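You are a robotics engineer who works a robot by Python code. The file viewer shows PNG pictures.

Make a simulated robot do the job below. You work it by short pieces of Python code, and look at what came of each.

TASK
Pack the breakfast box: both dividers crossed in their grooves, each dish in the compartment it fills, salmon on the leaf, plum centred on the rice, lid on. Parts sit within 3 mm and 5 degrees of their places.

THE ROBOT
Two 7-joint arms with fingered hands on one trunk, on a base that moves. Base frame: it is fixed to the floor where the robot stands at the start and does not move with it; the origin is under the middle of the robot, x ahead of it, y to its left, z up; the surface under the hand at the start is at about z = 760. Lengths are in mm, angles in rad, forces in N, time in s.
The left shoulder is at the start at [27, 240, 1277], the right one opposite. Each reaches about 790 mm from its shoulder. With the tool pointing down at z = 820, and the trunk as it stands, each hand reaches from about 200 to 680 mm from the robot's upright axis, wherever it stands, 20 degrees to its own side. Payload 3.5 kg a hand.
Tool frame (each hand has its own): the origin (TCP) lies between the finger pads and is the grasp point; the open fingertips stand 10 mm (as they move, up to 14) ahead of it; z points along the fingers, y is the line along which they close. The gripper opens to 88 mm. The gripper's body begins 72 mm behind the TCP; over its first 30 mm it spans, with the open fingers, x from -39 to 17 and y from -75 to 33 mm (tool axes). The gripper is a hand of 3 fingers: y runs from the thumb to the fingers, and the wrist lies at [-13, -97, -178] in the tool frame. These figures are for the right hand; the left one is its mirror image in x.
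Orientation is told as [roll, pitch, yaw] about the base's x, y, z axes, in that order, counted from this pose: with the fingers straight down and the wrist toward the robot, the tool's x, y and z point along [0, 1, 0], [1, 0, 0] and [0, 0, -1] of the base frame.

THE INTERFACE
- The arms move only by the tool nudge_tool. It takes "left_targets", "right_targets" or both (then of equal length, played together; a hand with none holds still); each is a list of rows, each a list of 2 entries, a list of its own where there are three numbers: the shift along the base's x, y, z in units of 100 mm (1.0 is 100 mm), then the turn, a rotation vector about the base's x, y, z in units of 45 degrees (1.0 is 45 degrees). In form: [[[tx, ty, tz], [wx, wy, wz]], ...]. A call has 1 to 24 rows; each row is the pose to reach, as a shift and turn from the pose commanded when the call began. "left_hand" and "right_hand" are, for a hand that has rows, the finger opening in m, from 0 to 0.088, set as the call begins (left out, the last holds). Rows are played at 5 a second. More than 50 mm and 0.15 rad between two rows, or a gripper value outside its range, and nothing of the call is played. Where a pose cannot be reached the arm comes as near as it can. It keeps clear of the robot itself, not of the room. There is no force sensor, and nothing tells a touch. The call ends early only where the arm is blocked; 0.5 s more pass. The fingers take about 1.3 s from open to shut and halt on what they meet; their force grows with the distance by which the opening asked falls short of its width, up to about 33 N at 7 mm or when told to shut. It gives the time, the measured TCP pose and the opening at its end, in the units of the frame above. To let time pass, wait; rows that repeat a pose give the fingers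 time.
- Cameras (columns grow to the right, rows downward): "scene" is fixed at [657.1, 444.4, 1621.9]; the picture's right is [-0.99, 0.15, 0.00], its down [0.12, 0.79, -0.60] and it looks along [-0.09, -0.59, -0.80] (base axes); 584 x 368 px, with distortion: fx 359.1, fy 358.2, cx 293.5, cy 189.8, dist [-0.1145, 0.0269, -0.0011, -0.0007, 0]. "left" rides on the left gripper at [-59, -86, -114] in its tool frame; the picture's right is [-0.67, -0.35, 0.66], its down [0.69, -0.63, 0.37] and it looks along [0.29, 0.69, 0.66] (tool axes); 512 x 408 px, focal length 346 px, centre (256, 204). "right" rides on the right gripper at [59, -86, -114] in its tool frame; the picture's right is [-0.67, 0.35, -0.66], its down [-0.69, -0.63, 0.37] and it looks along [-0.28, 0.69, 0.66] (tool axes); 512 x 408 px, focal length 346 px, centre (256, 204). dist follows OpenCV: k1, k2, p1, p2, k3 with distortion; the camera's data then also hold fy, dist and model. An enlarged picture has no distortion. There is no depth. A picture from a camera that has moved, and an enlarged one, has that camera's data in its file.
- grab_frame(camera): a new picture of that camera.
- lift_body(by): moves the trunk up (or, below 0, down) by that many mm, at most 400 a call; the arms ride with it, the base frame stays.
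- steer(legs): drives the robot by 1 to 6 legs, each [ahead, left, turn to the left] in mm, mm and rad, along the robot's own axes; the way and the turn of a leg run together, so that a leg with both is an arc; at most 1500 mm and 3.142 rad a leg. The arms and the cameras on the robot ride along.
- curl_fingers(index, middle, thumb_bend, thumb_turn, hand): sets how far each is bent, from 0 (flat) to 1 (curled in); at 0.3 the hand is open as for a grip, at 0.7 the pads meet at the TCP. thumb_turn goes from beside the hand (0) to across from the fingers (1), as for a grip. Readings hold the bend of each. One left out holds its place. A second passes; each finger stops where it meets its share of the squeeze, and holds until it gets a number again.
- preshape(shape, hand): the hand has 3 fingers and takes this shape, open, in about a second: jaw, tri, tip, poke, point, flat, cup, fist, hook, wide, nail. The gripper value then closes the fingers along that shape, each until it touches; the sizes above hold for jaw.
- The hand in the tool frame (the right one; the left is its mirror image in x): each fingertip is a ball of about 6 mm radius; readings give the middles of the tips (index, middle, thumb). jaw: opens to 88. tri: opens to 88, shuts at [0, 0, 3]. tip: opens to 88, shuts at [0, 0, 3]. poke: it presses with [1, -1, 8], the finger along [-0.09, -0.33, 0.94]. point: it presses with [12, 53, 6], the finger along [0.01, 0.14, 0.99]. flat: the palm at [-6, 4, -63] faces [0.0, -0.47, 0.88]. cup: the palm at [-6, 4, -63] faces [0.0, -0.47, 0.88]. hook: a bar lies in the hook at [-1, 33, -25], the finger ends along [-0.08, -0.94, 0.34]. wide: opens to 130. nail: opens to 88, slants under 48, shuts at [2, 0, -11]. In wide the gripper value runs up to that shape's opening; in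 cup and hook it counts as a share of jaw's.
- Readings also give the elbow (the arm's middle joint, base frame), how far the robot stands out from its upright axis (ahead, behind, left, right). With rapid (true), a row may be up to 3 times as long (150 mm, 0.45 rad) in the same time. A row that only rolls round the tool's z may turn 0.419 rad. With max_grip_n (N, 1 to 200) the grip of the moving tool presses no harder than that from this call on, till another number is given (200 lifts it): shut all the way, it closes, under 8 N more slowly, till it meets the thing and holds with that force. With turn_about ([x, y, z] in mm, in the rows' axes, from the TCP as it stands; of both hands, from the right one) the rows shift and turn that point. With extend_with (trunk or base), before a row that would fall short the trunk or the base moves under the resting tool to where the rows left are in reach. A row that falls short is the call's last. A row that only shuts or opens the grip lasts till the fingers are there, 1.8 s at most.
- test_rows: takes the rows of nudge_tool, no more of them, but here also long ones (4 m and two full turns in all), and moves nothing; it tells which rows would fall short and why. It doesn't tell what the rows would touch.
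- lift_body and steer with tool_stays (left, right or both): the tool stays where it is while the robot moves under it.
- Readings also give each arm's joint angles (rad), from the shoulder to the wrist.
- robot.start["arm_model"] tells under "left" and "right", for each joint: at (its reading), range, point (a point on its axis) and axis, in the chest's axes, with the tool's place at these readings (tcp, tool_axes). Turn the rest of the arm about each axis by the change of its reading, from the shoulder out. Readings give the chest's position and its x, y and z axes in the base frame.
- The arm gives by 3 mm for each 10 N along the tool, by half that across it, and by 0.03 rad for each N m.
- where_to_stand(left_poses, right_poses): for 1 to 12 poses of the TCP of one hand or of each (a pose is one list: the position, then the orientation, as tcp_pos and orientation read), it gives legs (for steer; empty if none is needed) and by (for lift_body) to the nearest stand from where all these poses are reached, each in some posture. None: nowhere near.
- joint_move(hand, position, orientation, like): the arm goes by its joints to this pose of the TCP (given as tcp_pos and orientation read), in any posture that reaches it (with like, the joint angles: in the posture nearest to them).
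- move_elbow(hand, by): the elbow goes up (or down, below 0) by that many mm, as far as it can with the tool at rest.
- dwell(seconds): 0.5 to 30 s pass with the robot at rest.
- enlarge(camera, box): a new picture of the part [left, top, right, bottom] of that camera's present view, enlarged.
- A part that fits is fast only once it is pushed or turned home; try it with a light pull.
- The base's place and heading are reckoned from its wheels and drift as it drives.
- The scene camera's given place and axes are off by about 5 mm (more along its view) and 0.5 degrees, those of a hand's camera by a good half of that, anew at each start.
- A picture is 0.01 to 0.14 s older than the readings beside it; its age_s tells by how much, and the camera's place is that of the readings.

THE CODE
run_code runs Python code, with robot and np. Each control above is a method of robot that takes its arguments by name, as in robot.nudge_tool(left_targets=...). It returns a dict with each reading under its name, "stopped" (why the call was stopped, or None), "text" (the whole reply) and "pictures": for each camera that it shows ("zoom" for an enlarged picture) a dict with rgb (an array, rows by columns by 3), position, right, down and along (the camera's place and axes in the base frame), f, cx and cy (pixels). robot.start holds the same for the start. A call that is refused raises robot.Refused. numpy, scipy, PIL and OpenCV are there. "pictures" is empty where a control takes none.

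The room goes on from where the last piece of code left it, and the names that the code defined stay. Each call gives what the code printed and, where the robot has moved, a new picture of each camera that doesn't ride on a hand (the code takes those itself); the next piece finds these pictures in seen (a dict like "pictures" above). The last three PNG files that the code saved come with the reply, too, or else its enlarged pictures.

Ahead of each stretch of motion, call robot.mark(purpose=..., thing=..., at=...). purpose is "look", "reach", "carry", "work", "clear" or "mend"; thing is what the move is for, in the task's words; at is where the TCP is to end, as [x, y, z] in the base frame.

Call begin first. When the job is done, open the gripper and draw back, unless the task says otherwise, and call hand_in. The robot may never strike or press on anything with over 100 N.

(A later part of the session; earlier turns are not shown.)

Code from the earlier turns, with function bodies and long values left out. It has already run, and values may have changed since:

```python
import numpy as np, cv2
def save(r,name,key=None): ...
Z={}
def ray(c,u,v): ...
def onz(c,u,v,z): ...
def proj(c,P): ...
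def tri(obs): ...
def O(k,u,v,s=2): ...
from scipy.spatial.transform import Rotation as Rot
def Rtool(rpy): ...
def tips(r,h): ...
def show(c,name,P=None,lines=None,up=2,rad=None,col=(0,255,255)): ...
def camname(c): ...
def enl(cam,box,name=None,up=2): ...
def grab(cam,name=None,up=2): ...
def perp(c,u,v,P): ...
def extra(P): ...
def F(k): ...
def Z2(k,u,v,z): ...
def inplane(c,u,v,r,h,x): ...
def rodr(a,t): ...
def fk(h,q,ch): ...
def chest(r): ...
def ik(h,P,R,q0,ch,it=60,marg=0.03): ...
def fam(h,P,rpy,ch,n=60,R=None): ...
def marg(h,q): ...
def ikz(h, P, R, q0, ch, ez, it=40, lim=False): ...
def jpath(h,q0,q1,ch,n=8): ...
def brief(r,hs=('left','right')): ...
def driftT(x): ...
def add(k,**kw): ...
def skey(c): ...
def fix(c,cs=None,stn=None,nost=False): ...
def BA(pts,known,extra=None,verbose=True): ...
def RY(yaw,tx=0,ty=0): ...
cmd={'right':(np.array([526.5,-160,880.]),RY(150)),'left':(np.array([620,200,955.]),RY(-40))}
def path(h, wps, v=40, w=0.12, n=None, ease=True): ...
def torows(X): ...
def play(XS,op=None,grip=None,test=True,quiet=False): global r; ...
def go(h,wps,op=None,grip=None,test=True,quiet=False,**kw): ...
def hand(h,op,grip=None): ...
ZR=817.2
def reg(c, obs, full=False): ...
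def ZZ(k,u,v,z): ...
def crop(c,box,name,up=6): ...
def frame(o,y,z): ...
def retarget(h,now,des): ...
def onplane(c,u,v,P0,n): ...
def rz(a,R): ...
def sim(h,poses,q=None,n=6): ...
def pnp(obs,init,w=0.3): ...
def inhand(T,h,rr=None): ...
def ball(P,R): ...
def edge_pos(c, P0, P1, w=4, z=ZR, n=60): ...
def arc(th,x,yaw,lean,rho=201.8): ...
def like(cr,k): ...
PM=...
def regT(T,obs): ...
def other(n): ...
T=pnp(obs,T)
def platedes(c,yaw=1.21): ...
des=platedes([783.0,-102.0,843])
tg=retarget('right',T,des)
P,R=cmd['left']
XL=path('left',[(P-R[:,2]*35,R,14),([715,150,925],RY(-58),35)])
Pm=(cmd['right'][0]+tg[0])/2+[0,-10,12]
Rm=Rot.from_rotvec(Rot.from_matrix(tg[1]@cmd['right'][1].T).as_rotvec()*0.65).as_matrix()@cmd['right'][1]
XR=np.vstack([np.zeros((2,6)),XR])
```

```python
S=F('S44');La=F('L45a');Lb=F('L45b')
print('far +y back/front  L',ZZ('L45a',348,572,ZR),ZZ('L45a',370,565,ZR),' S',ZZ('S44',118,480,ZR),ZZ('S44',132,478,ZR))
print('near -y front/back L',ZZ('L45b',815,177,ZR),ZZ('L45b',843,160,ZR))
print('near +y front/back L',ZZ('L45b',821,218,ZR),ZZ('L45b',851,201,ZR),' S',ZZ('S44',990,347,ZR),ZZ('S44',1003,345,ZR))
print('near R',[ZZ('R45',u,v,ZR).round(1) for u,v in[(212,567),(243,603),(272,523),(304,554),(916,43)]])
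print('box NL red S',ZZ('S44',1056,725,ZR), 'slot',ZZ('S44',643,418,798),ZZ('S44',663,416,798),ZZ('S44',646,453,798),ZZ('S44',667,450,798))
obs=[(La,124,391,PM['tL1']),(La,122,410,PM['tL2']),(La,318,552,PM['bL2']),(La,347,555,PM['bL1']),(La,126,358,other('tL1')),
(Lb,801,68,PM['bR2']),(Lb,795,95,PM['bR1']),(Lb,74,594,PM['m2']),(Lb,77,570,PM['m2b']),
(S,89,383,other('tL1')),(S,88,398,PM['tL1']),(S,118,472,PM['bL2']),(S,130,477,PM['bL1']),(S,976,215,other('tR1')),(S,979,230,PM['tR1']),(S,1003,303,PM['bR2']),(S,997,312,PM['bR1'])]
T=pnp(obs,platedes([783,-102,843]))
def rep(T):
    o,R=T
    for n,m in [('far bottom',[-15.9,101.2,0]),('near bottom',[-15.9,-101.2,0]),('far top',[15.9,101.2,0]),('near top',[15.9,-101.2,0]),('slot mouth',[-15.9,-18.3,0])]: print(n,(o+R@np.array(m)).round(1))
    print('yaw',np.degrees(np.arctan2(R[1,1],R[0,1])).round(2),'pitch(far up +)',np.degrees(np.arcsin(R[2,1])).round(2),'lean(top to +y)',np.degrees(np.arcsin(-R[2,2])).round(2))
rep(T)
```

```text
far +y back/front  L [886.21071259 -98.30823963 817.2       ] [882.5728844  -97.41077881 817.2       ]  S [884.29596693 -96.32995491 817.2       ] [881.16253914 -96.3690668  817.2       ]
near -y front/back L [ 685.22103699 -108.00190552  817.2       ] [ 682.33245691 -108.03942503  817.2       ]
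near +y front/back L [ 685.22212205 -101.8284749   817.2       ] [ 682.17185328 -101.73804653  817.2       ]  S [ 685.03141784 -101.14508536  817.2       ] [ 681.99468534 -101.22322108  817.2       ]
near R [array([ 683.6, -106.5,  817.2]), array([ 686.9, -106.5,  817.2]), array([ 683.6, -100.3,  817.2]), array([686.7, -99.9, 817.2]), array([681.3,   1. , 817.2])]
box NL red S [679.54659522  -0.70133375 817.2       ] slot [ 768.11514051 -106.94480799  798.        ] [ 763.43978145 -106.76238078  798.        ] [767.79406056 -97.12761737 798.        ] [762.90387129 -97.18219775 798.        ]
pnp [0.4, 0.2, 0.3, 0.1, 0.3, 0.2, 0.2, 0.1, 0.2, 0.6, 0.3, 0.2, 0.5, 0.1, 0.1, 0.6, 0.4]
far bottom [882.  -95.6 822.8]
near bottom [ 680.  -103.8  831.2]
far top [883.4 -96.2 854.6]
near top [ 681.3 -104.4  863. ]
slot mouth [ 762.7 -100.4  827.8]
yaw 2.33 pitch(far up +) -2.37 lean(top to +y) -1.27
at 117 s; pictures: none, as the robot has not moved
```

```python
print(tri([(La,370/2,565/2),(S,132/2,478/2)]),tri([(La,348/2,572/2),(S,118/2,480/2)]),tri([(Lb,821/2,218/2),(S,990/2,347/2)]),tri([(Lb,851/2,201/2),(S,1003/2,345/2)]))
GF2=np.array([884.8,-99.9,ZR]);GN2=np.array([681.8,-104.5,ZR]);GC=(GF2+GN2)/2;gy=np.degrees(np.arctan2(*(GF2-GN2)[1::-1]));print(GC,gy)
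def pdes(cz,pitch=0,dx=0,dy=0,dyaw=0):
    o,R=platedes([GC[0]+dx,GC[1]+dy,cz],gy+dyaw)
    return o,Rot.from_rotvec(-np.radians(pitch)*R[:,2]).as_matrix()@R
D=pdes(836.6,-1.0,dx=0.3);rep(D)
P,R=retarget('right',T,D);print(P,cmd['right'][0])
robot.mark(purpose='carry',thing='short divider',at=[float(x) for x in P])
go('right',[(P,R)],v=4,w=1.0)
Z['S46']=enl('scene',[170,180,270,244],'S46.png') if False else None
```

```text
(array([880.7, -95.4, 818.8]), [0.0, 0.0]) (array([883.6, -95.1, 819.4]), [0.2, 0.2]) (array([ 685. , -100.5,  818.2]), [0.0, 0.0]) (array([ 682. , -100.7,  818. ]), [0.0, 0.0])
[ 783.3 -102.2  817.2] 1.2981058552595133
far bottom [884.5 -99.9 818.9]
near bottom [ 682.2 -104.5  822.5]
far top [885.  -99.9 850.7]
near top [ 682.7 -104.5  854.3]
slot mouth [ 765.  -102.6  821. ]
yaw 1.3 pitch(far up +) -1.0 lean(top to +y) -0.0
[ 738.18940541 -104.50275763  843.13235823] [ 736.4865768  -103.2429338   850.46760015]
t 117.9 stopped None ["right joints allow a turn about the tool's z of: [2.443, -1.571]"]
right [739.1, -103.7, 843.0] [-4.5 -1.4 96.7] open 0.4 q [1.433, 0.73, -0.888, 1.382, 2.157, -1.468, -0.464] elbow [539.1, -400.4, 979.2] tips [[3.9, 6.2, 3.2], [-7.9, 5.1, 2.8], [0.3, -7.2, 1.8]]
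chest [207.5, -58.6, 1046.1] [0.9613, 0.0003, -0.2753] [149.2, -59.4, -0.001]
right cmd [ 738.2 -104.5  843.1] err [ 0.9  0.8 -0.1] [0.26 0.16 0.11]
at 118 s; pictures: scene
```

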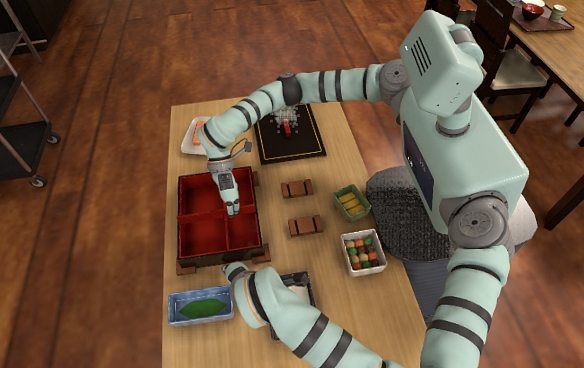

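```python
def look(n):
    Z['S%d'%n]=enl('scene',[168,186,268,250],'S%d.png'%n)
    Z['L%da'%n]=enl('left',[195,75,285,147],'L%da.png'%n)
    Z['L%db'%n]=enl('left',[290,0,400,88],'L%db.png'%n)
look(46)
```

```text
at 118 s; pictures: S46.png, L46a.png, L46b.png
```

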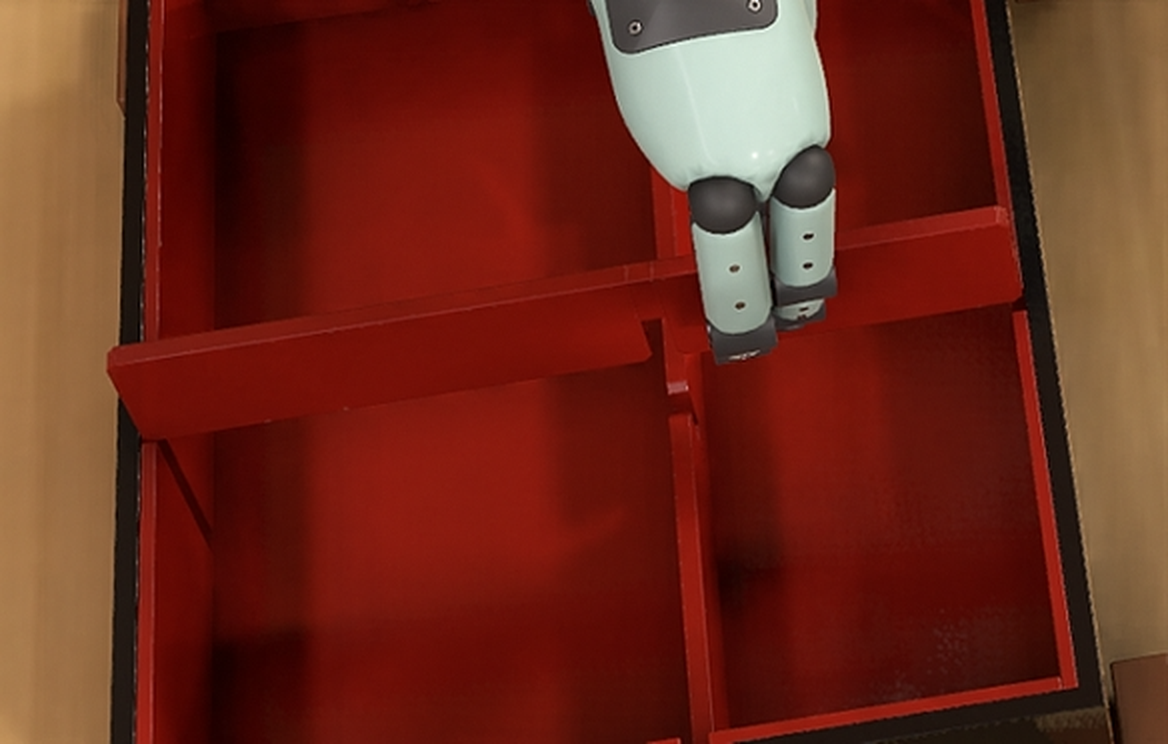

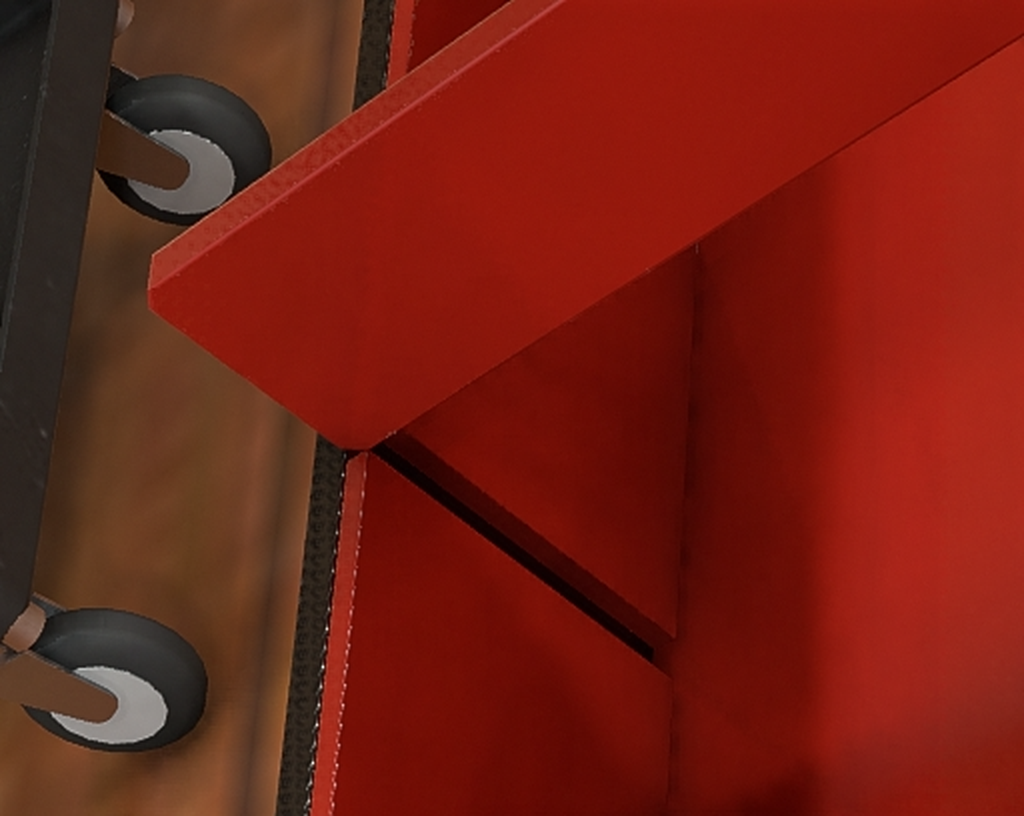

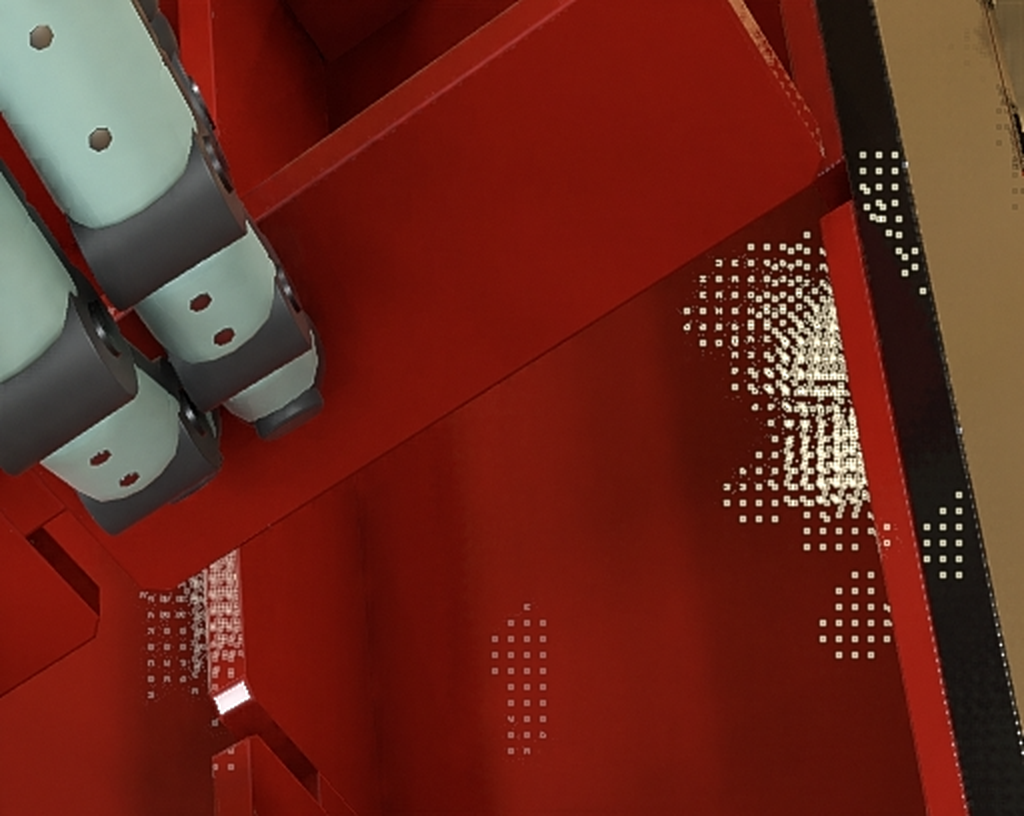

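```python
S=F('S46');La=F('L46a');Lb=F('L46b')
def t2(*o): return tri([(c,u/2,v/2) for c,u,v in o])
print('far groove +y front/back',t2((La,368,452),(S,157,443)),t2((La,346,460),(S,143,445)))
print('far bL2,bL1',t2((La,341,448),(S,142,436)),t2((La,368,449),(S,154,441)))
print('near groove +y front/back',t2((Lb,821,218),(S,1014,312)),t2((Lb,851,201),(S,1027,310)))
print('near bR2,bR1',t2((Lb,821,152),(S,1021,293)),t2((Lb,816,181),(S,1015,301)))
obs=[(La,151,287,PM['tL1']),(La,149,306,PM['tL2']),(La,341,448,PM['bL2']),(La,368,449,PM['bL1']),(La,153,255,other('tL1')),
(Lb,821,152,PM['bR2']),(Lb,816,181,PM['bR1']),(Lb,98,636,PM['m2']),(Lb,101,612,PM['m2b']),
(S,114,347,other('tL1')),(S,113,362,PM['tL1']),(S,142,436,PM['bL2']),(S,154,441,PM['bL1']),(S,998,206,other('tR1')),(S,1001,221,PM['tR1']),(S,1021,293,PM['bR2']),(S,1015,301,PM['bR1'])]
T=pnp(obs,D);rep(T)
Z['R46']=enl('right',[90,130,200,218],'R46.png')
Z['S46a']=enl('scene',[172,210,200,228],'S46a.png')
Z['L46c']=enl('left',[210,103,242,128],'L46c.png')
```

```text
far groove +y front/back (array([880.8, -95.3, 818.7]), [0.1, 0.1]) (array([883.7, -95.1, 819.3]), [0.3, 0.3])
far bL2,bL1 (array([884. , -96.8, 820. ]), [0.0, 0.0]) (array([881.6, -96.5, 818.1]), [0.2, 0.2])
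near groove +y front/back (array([ 684.6, -100.1,  818.5]), [0.1, 0.1]) (array([ 681.6, -100.3,  818.3]), [0.2, 0.2])
near bR2,bR1 (array([ 682.1, -101.5,  824. ]), [0.1, 0.1]) (array([ 683.7, -101.1,  821.7]), [0.1, 0.1])
pnp [0.2, 0.2, 0.0, 0.2, 0.2, 0.5, 0.1, 0.2, 0.3, 0.2, 0.1, 0.0, 0.4, 0.1, 0.2, 0.6, 0.3]
far bottom [884.  -99.  817.9]
near bottom [ 681.7 -103.4  821.9]
far top [884.6 -99.6 849.7]
near top [ 682.3 -103.9  853.7]
slot mouth [ 764.5 -101.6  820.3]
yaw 1.24 pitch(far up +) -1.12 lean(top to +y) -1.01
at 118 s; pictures: R46.png, S46a.png, L46c.png
```

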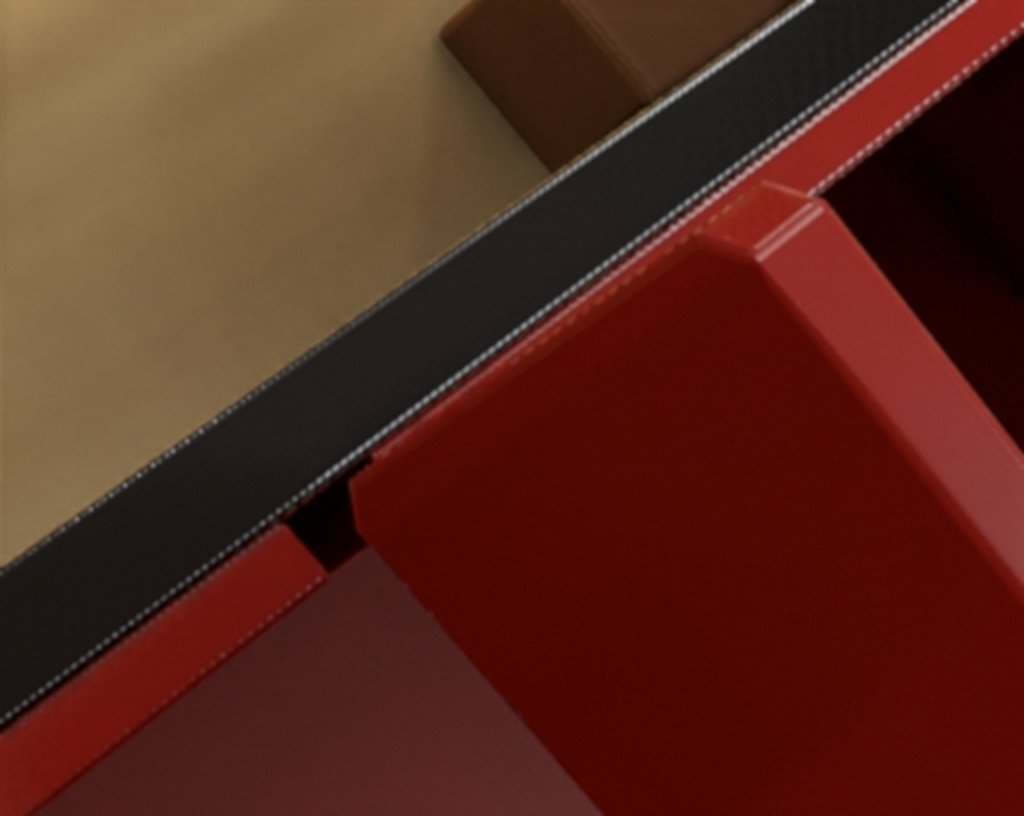

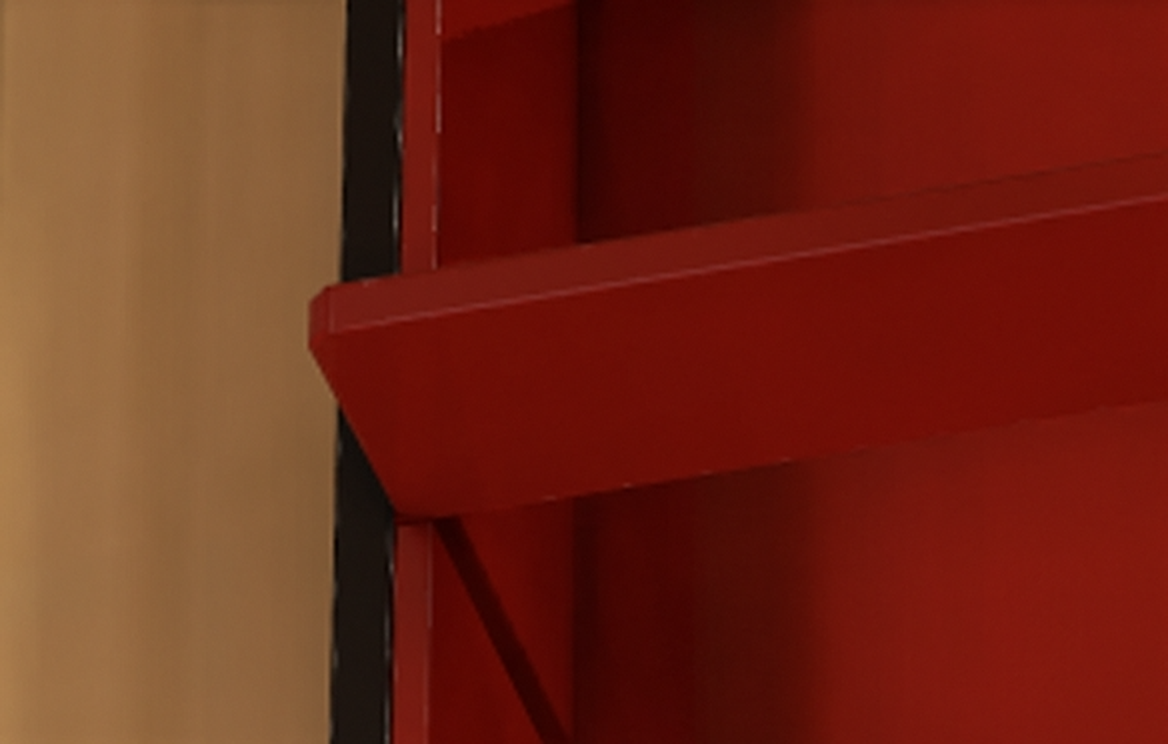

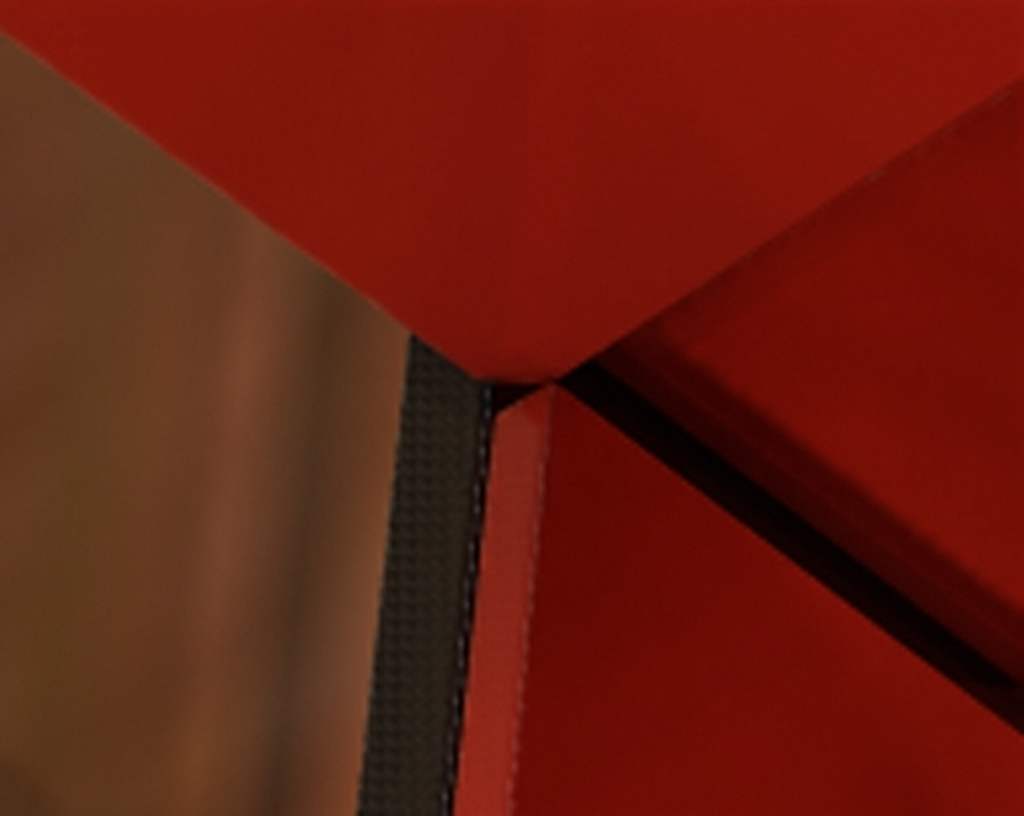

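```python
GF2=np.array([883.8,-98.4,ZR]);GN2=np.array([681.5,-103.3,ZR]);GC=(GF2+GN2)/2;gy=np.degrees(np.arctan2(*(GF2-GN2)[1::-1]))
D1=pdes(835.0,-1.0,dx=0.2);D2=pdes(828.5,-0.4,dx=0.1)
A=retarget('right',T,D1);B=retarget('right',T,D2);print(A[0],B[0])
robot.mark(purpose='carry',thing='short divider',at=[float(x) for x in B[0]])
go('right',[(A[0],A[1],1.0),(B[0],B[1],2.5)],w=1.0)
def look(n,dv=0):
    Z['S%d'%n]=enl('scene',[168,186,268,250],'S%d.png'%n)
    Z['L%da'%n]=enl('left',[195,75,285,147],'L%da.png'%n)
    Z['L%db'%n]=enl('left',[290,0,400,88],'L%db.png'%n)
look(47)
```

```text
[ 737.88132319 -103.87792588  842.27689387] [ 737.7076117  -103.87971128  835.30496289]
t 119.0 stopped None ["right joints allow a turn about the tool's z of: [2.443, -1.745]"]
right [738.2, -104.4, 834.5] [-4.9  0.1 96.7] open 0.0 q [1.428, 0.726, -0.901, 1.391, 2.126, -1.461, -0.461] elbow [536.2, -399.5, 979.2] tips [[4.8, 5.6, 3.7], [-11.2, 4.0, 2.8], [0.7, -7.2, 3.1]]
chest [207.5, -58.6, 1046.1] [0.9614, 0.0003, -0.2753] [149.2, -59.4, -0.001]
right cmd [ 737.7 -103.9  835.3] err [ 0.5 -0.5 -0.8] [-0.11  0.28 -0.06]
at 119 s; pictures: scene, S47.png, L47a.png, L47b.png
```

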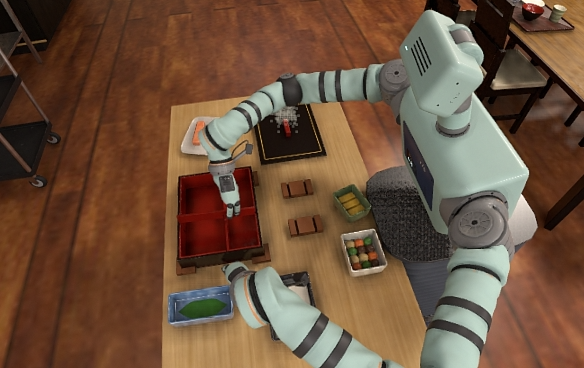

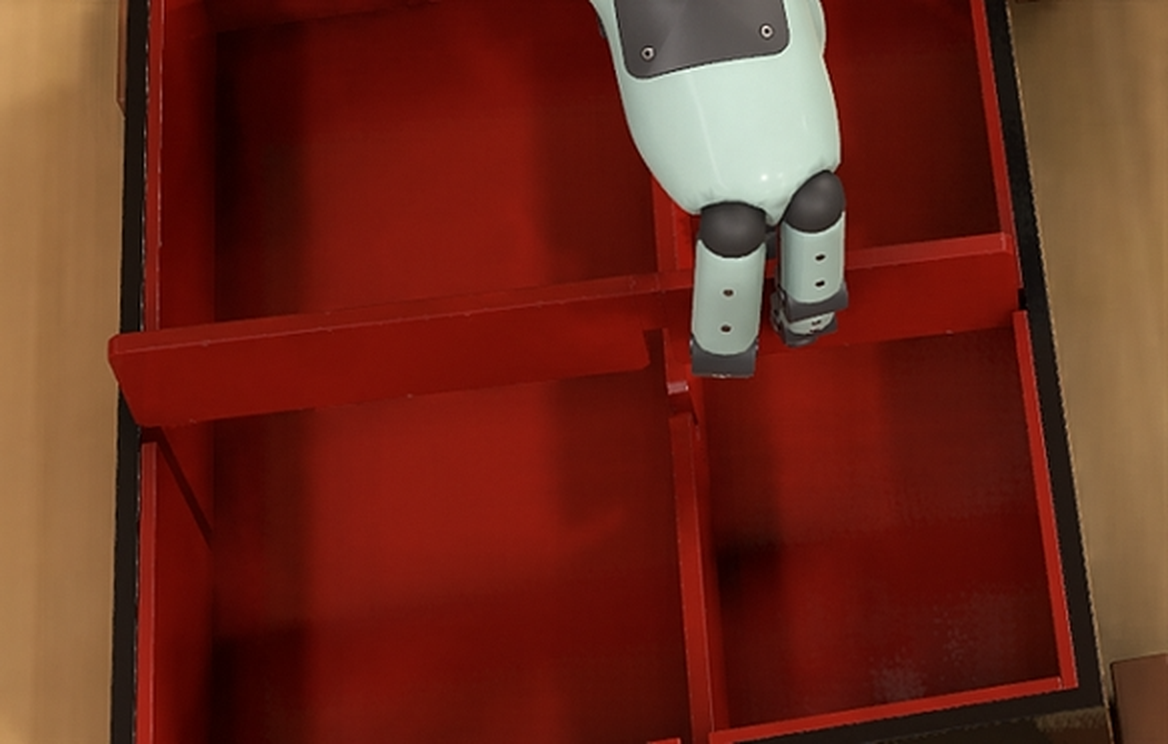

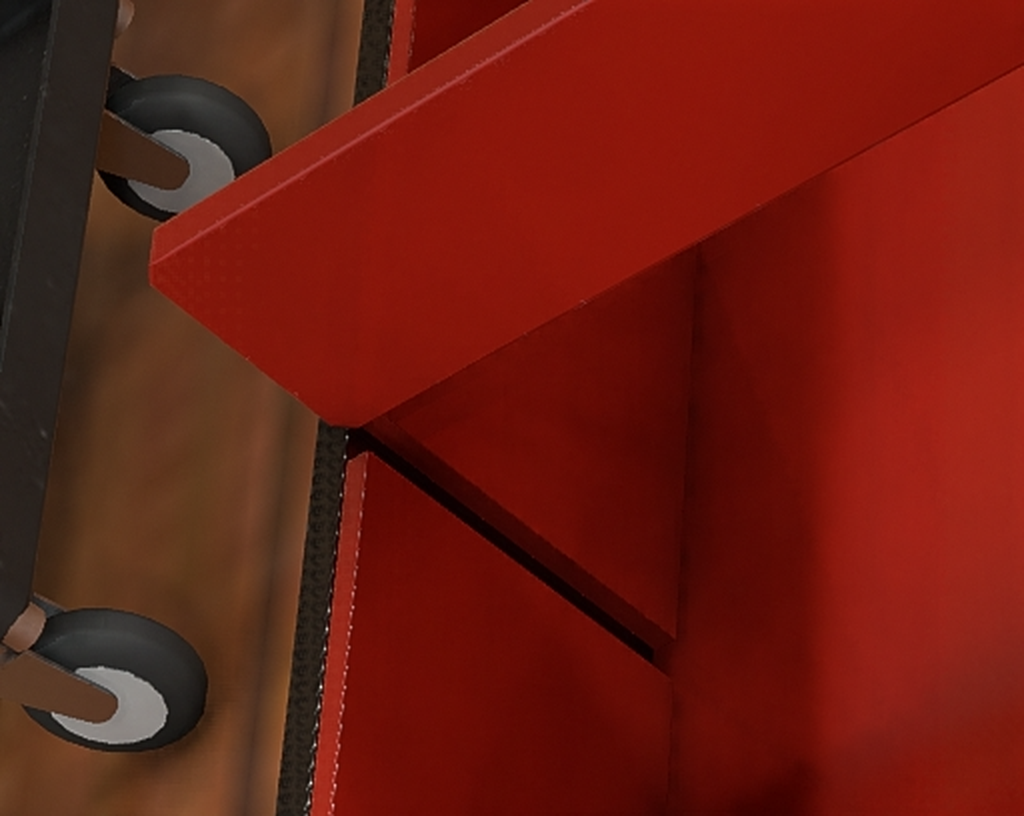

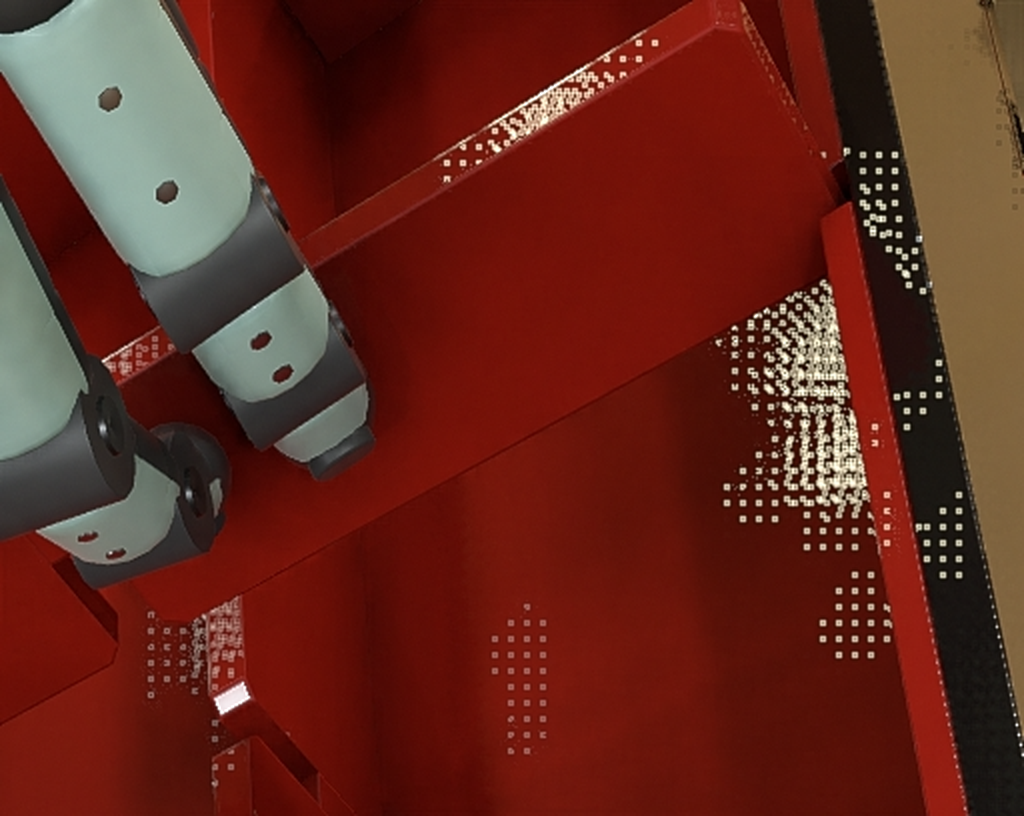

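```python
S=F('S47');La=F('L47a');Lb=F('L47b')
print('far groove +y front/back',t2((La,368,452),(S,157,443)))
print('far bL2,bL1',t2((La,331,424),(S,139,423)),t2((La,358,427),(S,150,428)))
obs=[(La,152,265,PM['tL1']),(La,150,283,PM['tL2']),(La,331,424,PM['bL2']),(La,358,427,PM['bL1']),(La,155,230,other('tL1')),
(Lb,716,27,PM['tR1']),(Lb,742,33,PM['tR2']),(Lb,114,663,PM['m2']),(Lb,118,641,PM['m2b']),
(S,115,336,other('tL1')),(S,114,352,PM['tL1']),(S,139,423,PM['bL2']),(S,150,428,PM['bL1']),(S,1003,233,other('tR1')),(S,1005,250,PM['tR1'])]
T=pnp(obs,D);rep(T)
Z['R47']=grab('right','R47.png')
Z['L47']=enl('left',[260,10,340,74],'L47.png')
```

```text
far groove +y front/back (array([880.8, -95.3, 818.8]), [0.1, 0.1])
far bL2,bL1 (array([884.3, -99.4, 821.6]), [0.0, 0.0]) (array([882.4, -99.3, 819.3]), [0.2, 0.2])
pnp [0.1, 0.2, 0.2, 0.2, 0.4, 0.4, 0.6, 0.1, 0.3, 0.2, 0.1, 0.7, 0.9, 0.3, 0.1]
far bottom [ 885.5 -102.6  818.5]
near bottom [ 683.2 -103.6  811.2]
far top [ 884.3 -102.2  850.3]
near top [ 682.1 -103.2  843. ]
slot mouth [ 766.1 -103.2  814.2]
yaw 0.28 pitch(far up +) 2.09 lean(top to +y) 0.86
at 119 s; pictures: R47.png, L47.png
```

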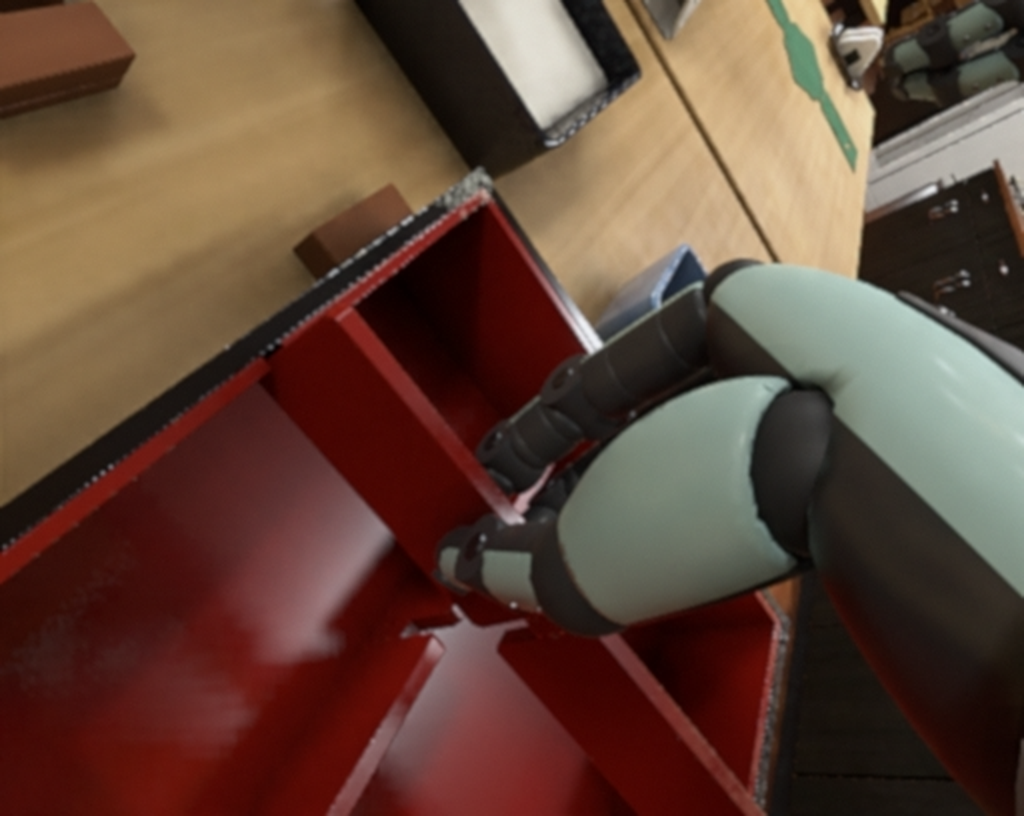

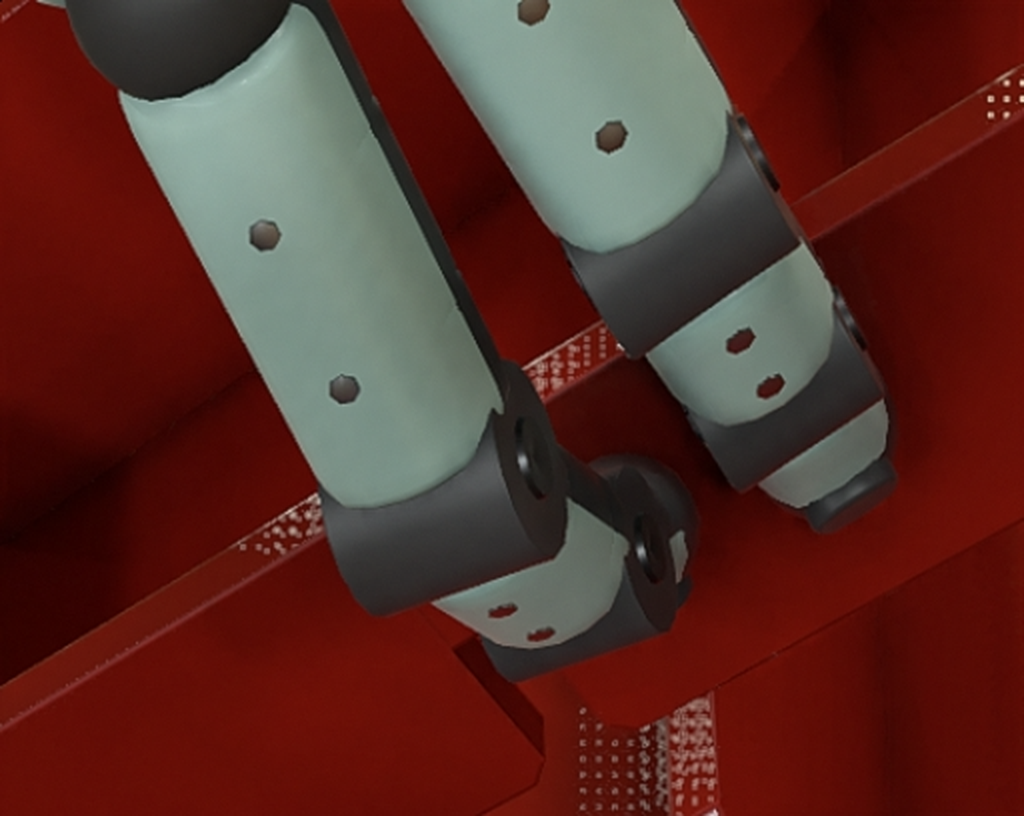

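```python
def about(h,piv,rv_deg,d=(0,0,0),base=None):
    P,R=base or cmd[h];Dm=Rot.from_rotvec(np.radians(rv_deg)).as_matrix();piv=np.array(piv,float)
    return piv+Dm@(P-piv)+np.array(d,float),Dm@R
P,R=about('right',[683,-103.5,820],[0,0,1.2],[-1.2,0,0])
robot.mark(purpose='mend',thing='short divider',at=[float(x) for x in P])
go('right',[(P,R,0.6)],w=0.4)
look(48)
```

```text
t 119.9 stopped None ["right joints allow a turn about the tool's z of: [2.443, -1.571]"]
right [736.9, -101.9, 835.6] [-5.   0.2 97.6] open 0.0 q [1.429, 0.723, -0.901, 1.391, 2.135, -1.471, -0.466] elbow [540.2, -399.7, 980.3] tips [[4.8, 5.6, 3.7], [-11.2, 4.0, 2.8], [0.7, -7.2, 3.1]]
chest [207.6, -58.5, 1046.2] [0.9613, 0.0003, -0.2754] [149.2, -59.4, -0.001]
right cmd [ 736.5 -102.7  835.3] err [0.4 0.8 0.3] [-0.28  0.2  -0.35]
at 120 s; pictures: scene, S48.png, L48a.png, L48b.png
```

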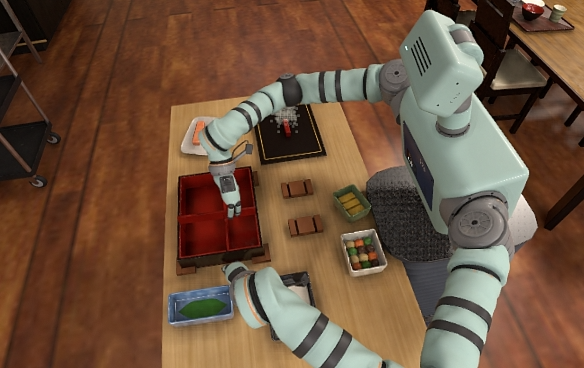

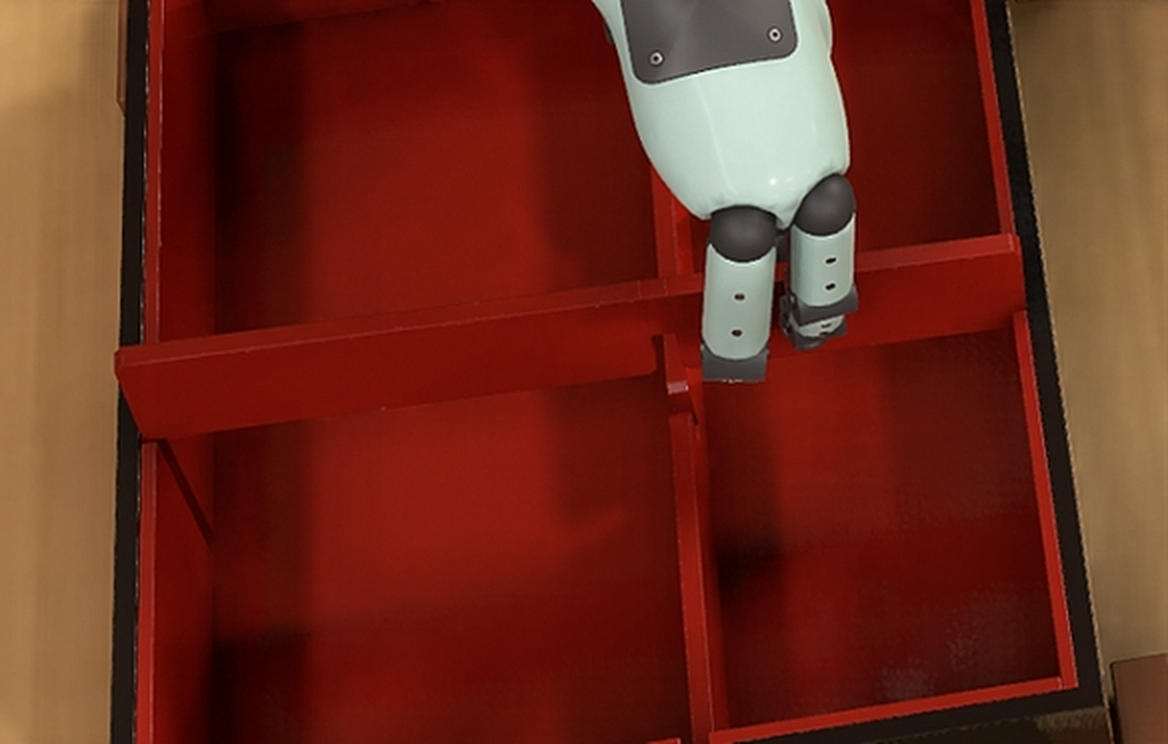

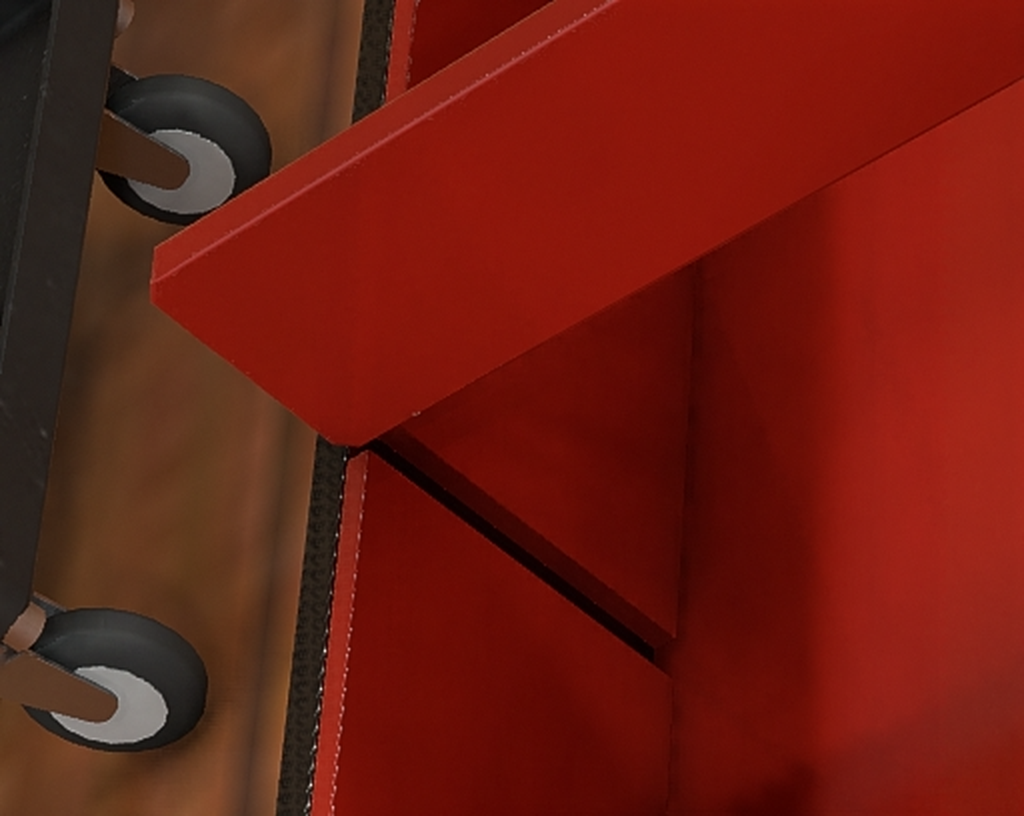

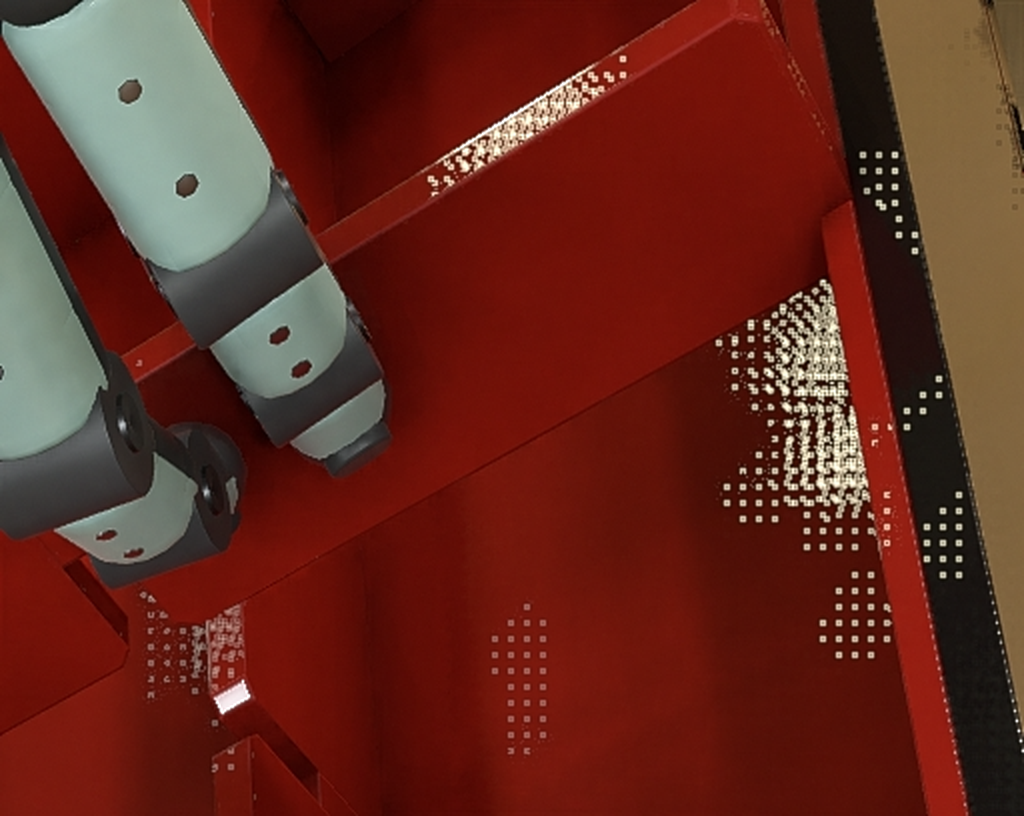

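```python
S=F('S48');La=F('L48a');Lb=F('L48b')
print('far bL2,bL1',t2((La,333,443),(S,143,434)),t2((La,360,446),(S,153,440)))
obs=[(La,153,283,PM['tL1']),(La,151,301,PM['tL2']),(La,333,443,PM['bL2']),(La,360,446,PM['bL1']),(La,155,248,other('tL1')),
(Lb,733,20,PM['tR1']),(Lb,759,26,PM['tR2']),(Lb,124,665,PM['m2']),(Lb,128,642,PM['m2b']),
(S,121,348,other('tL1')),(S,120,364,PM['tL1']),(S,143,434,PM['bL2']),(S,153,440,PM['bL1']),(S,1011,233,other('tR1')),(S,1013,250,PM['tR1'])]
T=pnp(obs,D);rep(T)
Z['L48c']=enl('left',[210,103,242,128],'L48c.png')
Z['S48a']=enl('scene',[172,210,200,228],'S48a.png')
Z['R48']=enl('right',[90,130,200,218],'R48.png')
```

```text
far bL2,bL1 (array([883.3, -95.9, 821.8]), [0.1, 0.1]) (array([881.5, -95.8, 819.5]), [0.2, 0.2])
pnp [0.1, 0.1, 0.1, 0.1, 0.3, 0.6, 0.8, 0.1, 0.4, 0.1, 0.2, 0.4, 0.5, 0.3, 0.0]
far bottom [883.9 -98.5 819.4]
near bottom [ 681.8 -103.5  811.2]
far top [882.6 -98.  851.2]
near top [ 680.4 -102.9  842.9]
slot mouth [ 764.6 -101.5  814.6]
yaw 1.41 pitch(far up +) 2.34 lean(top to +y) 1.13
at 120 s; pictures: L48c.png, S48a.png, R48.png
```

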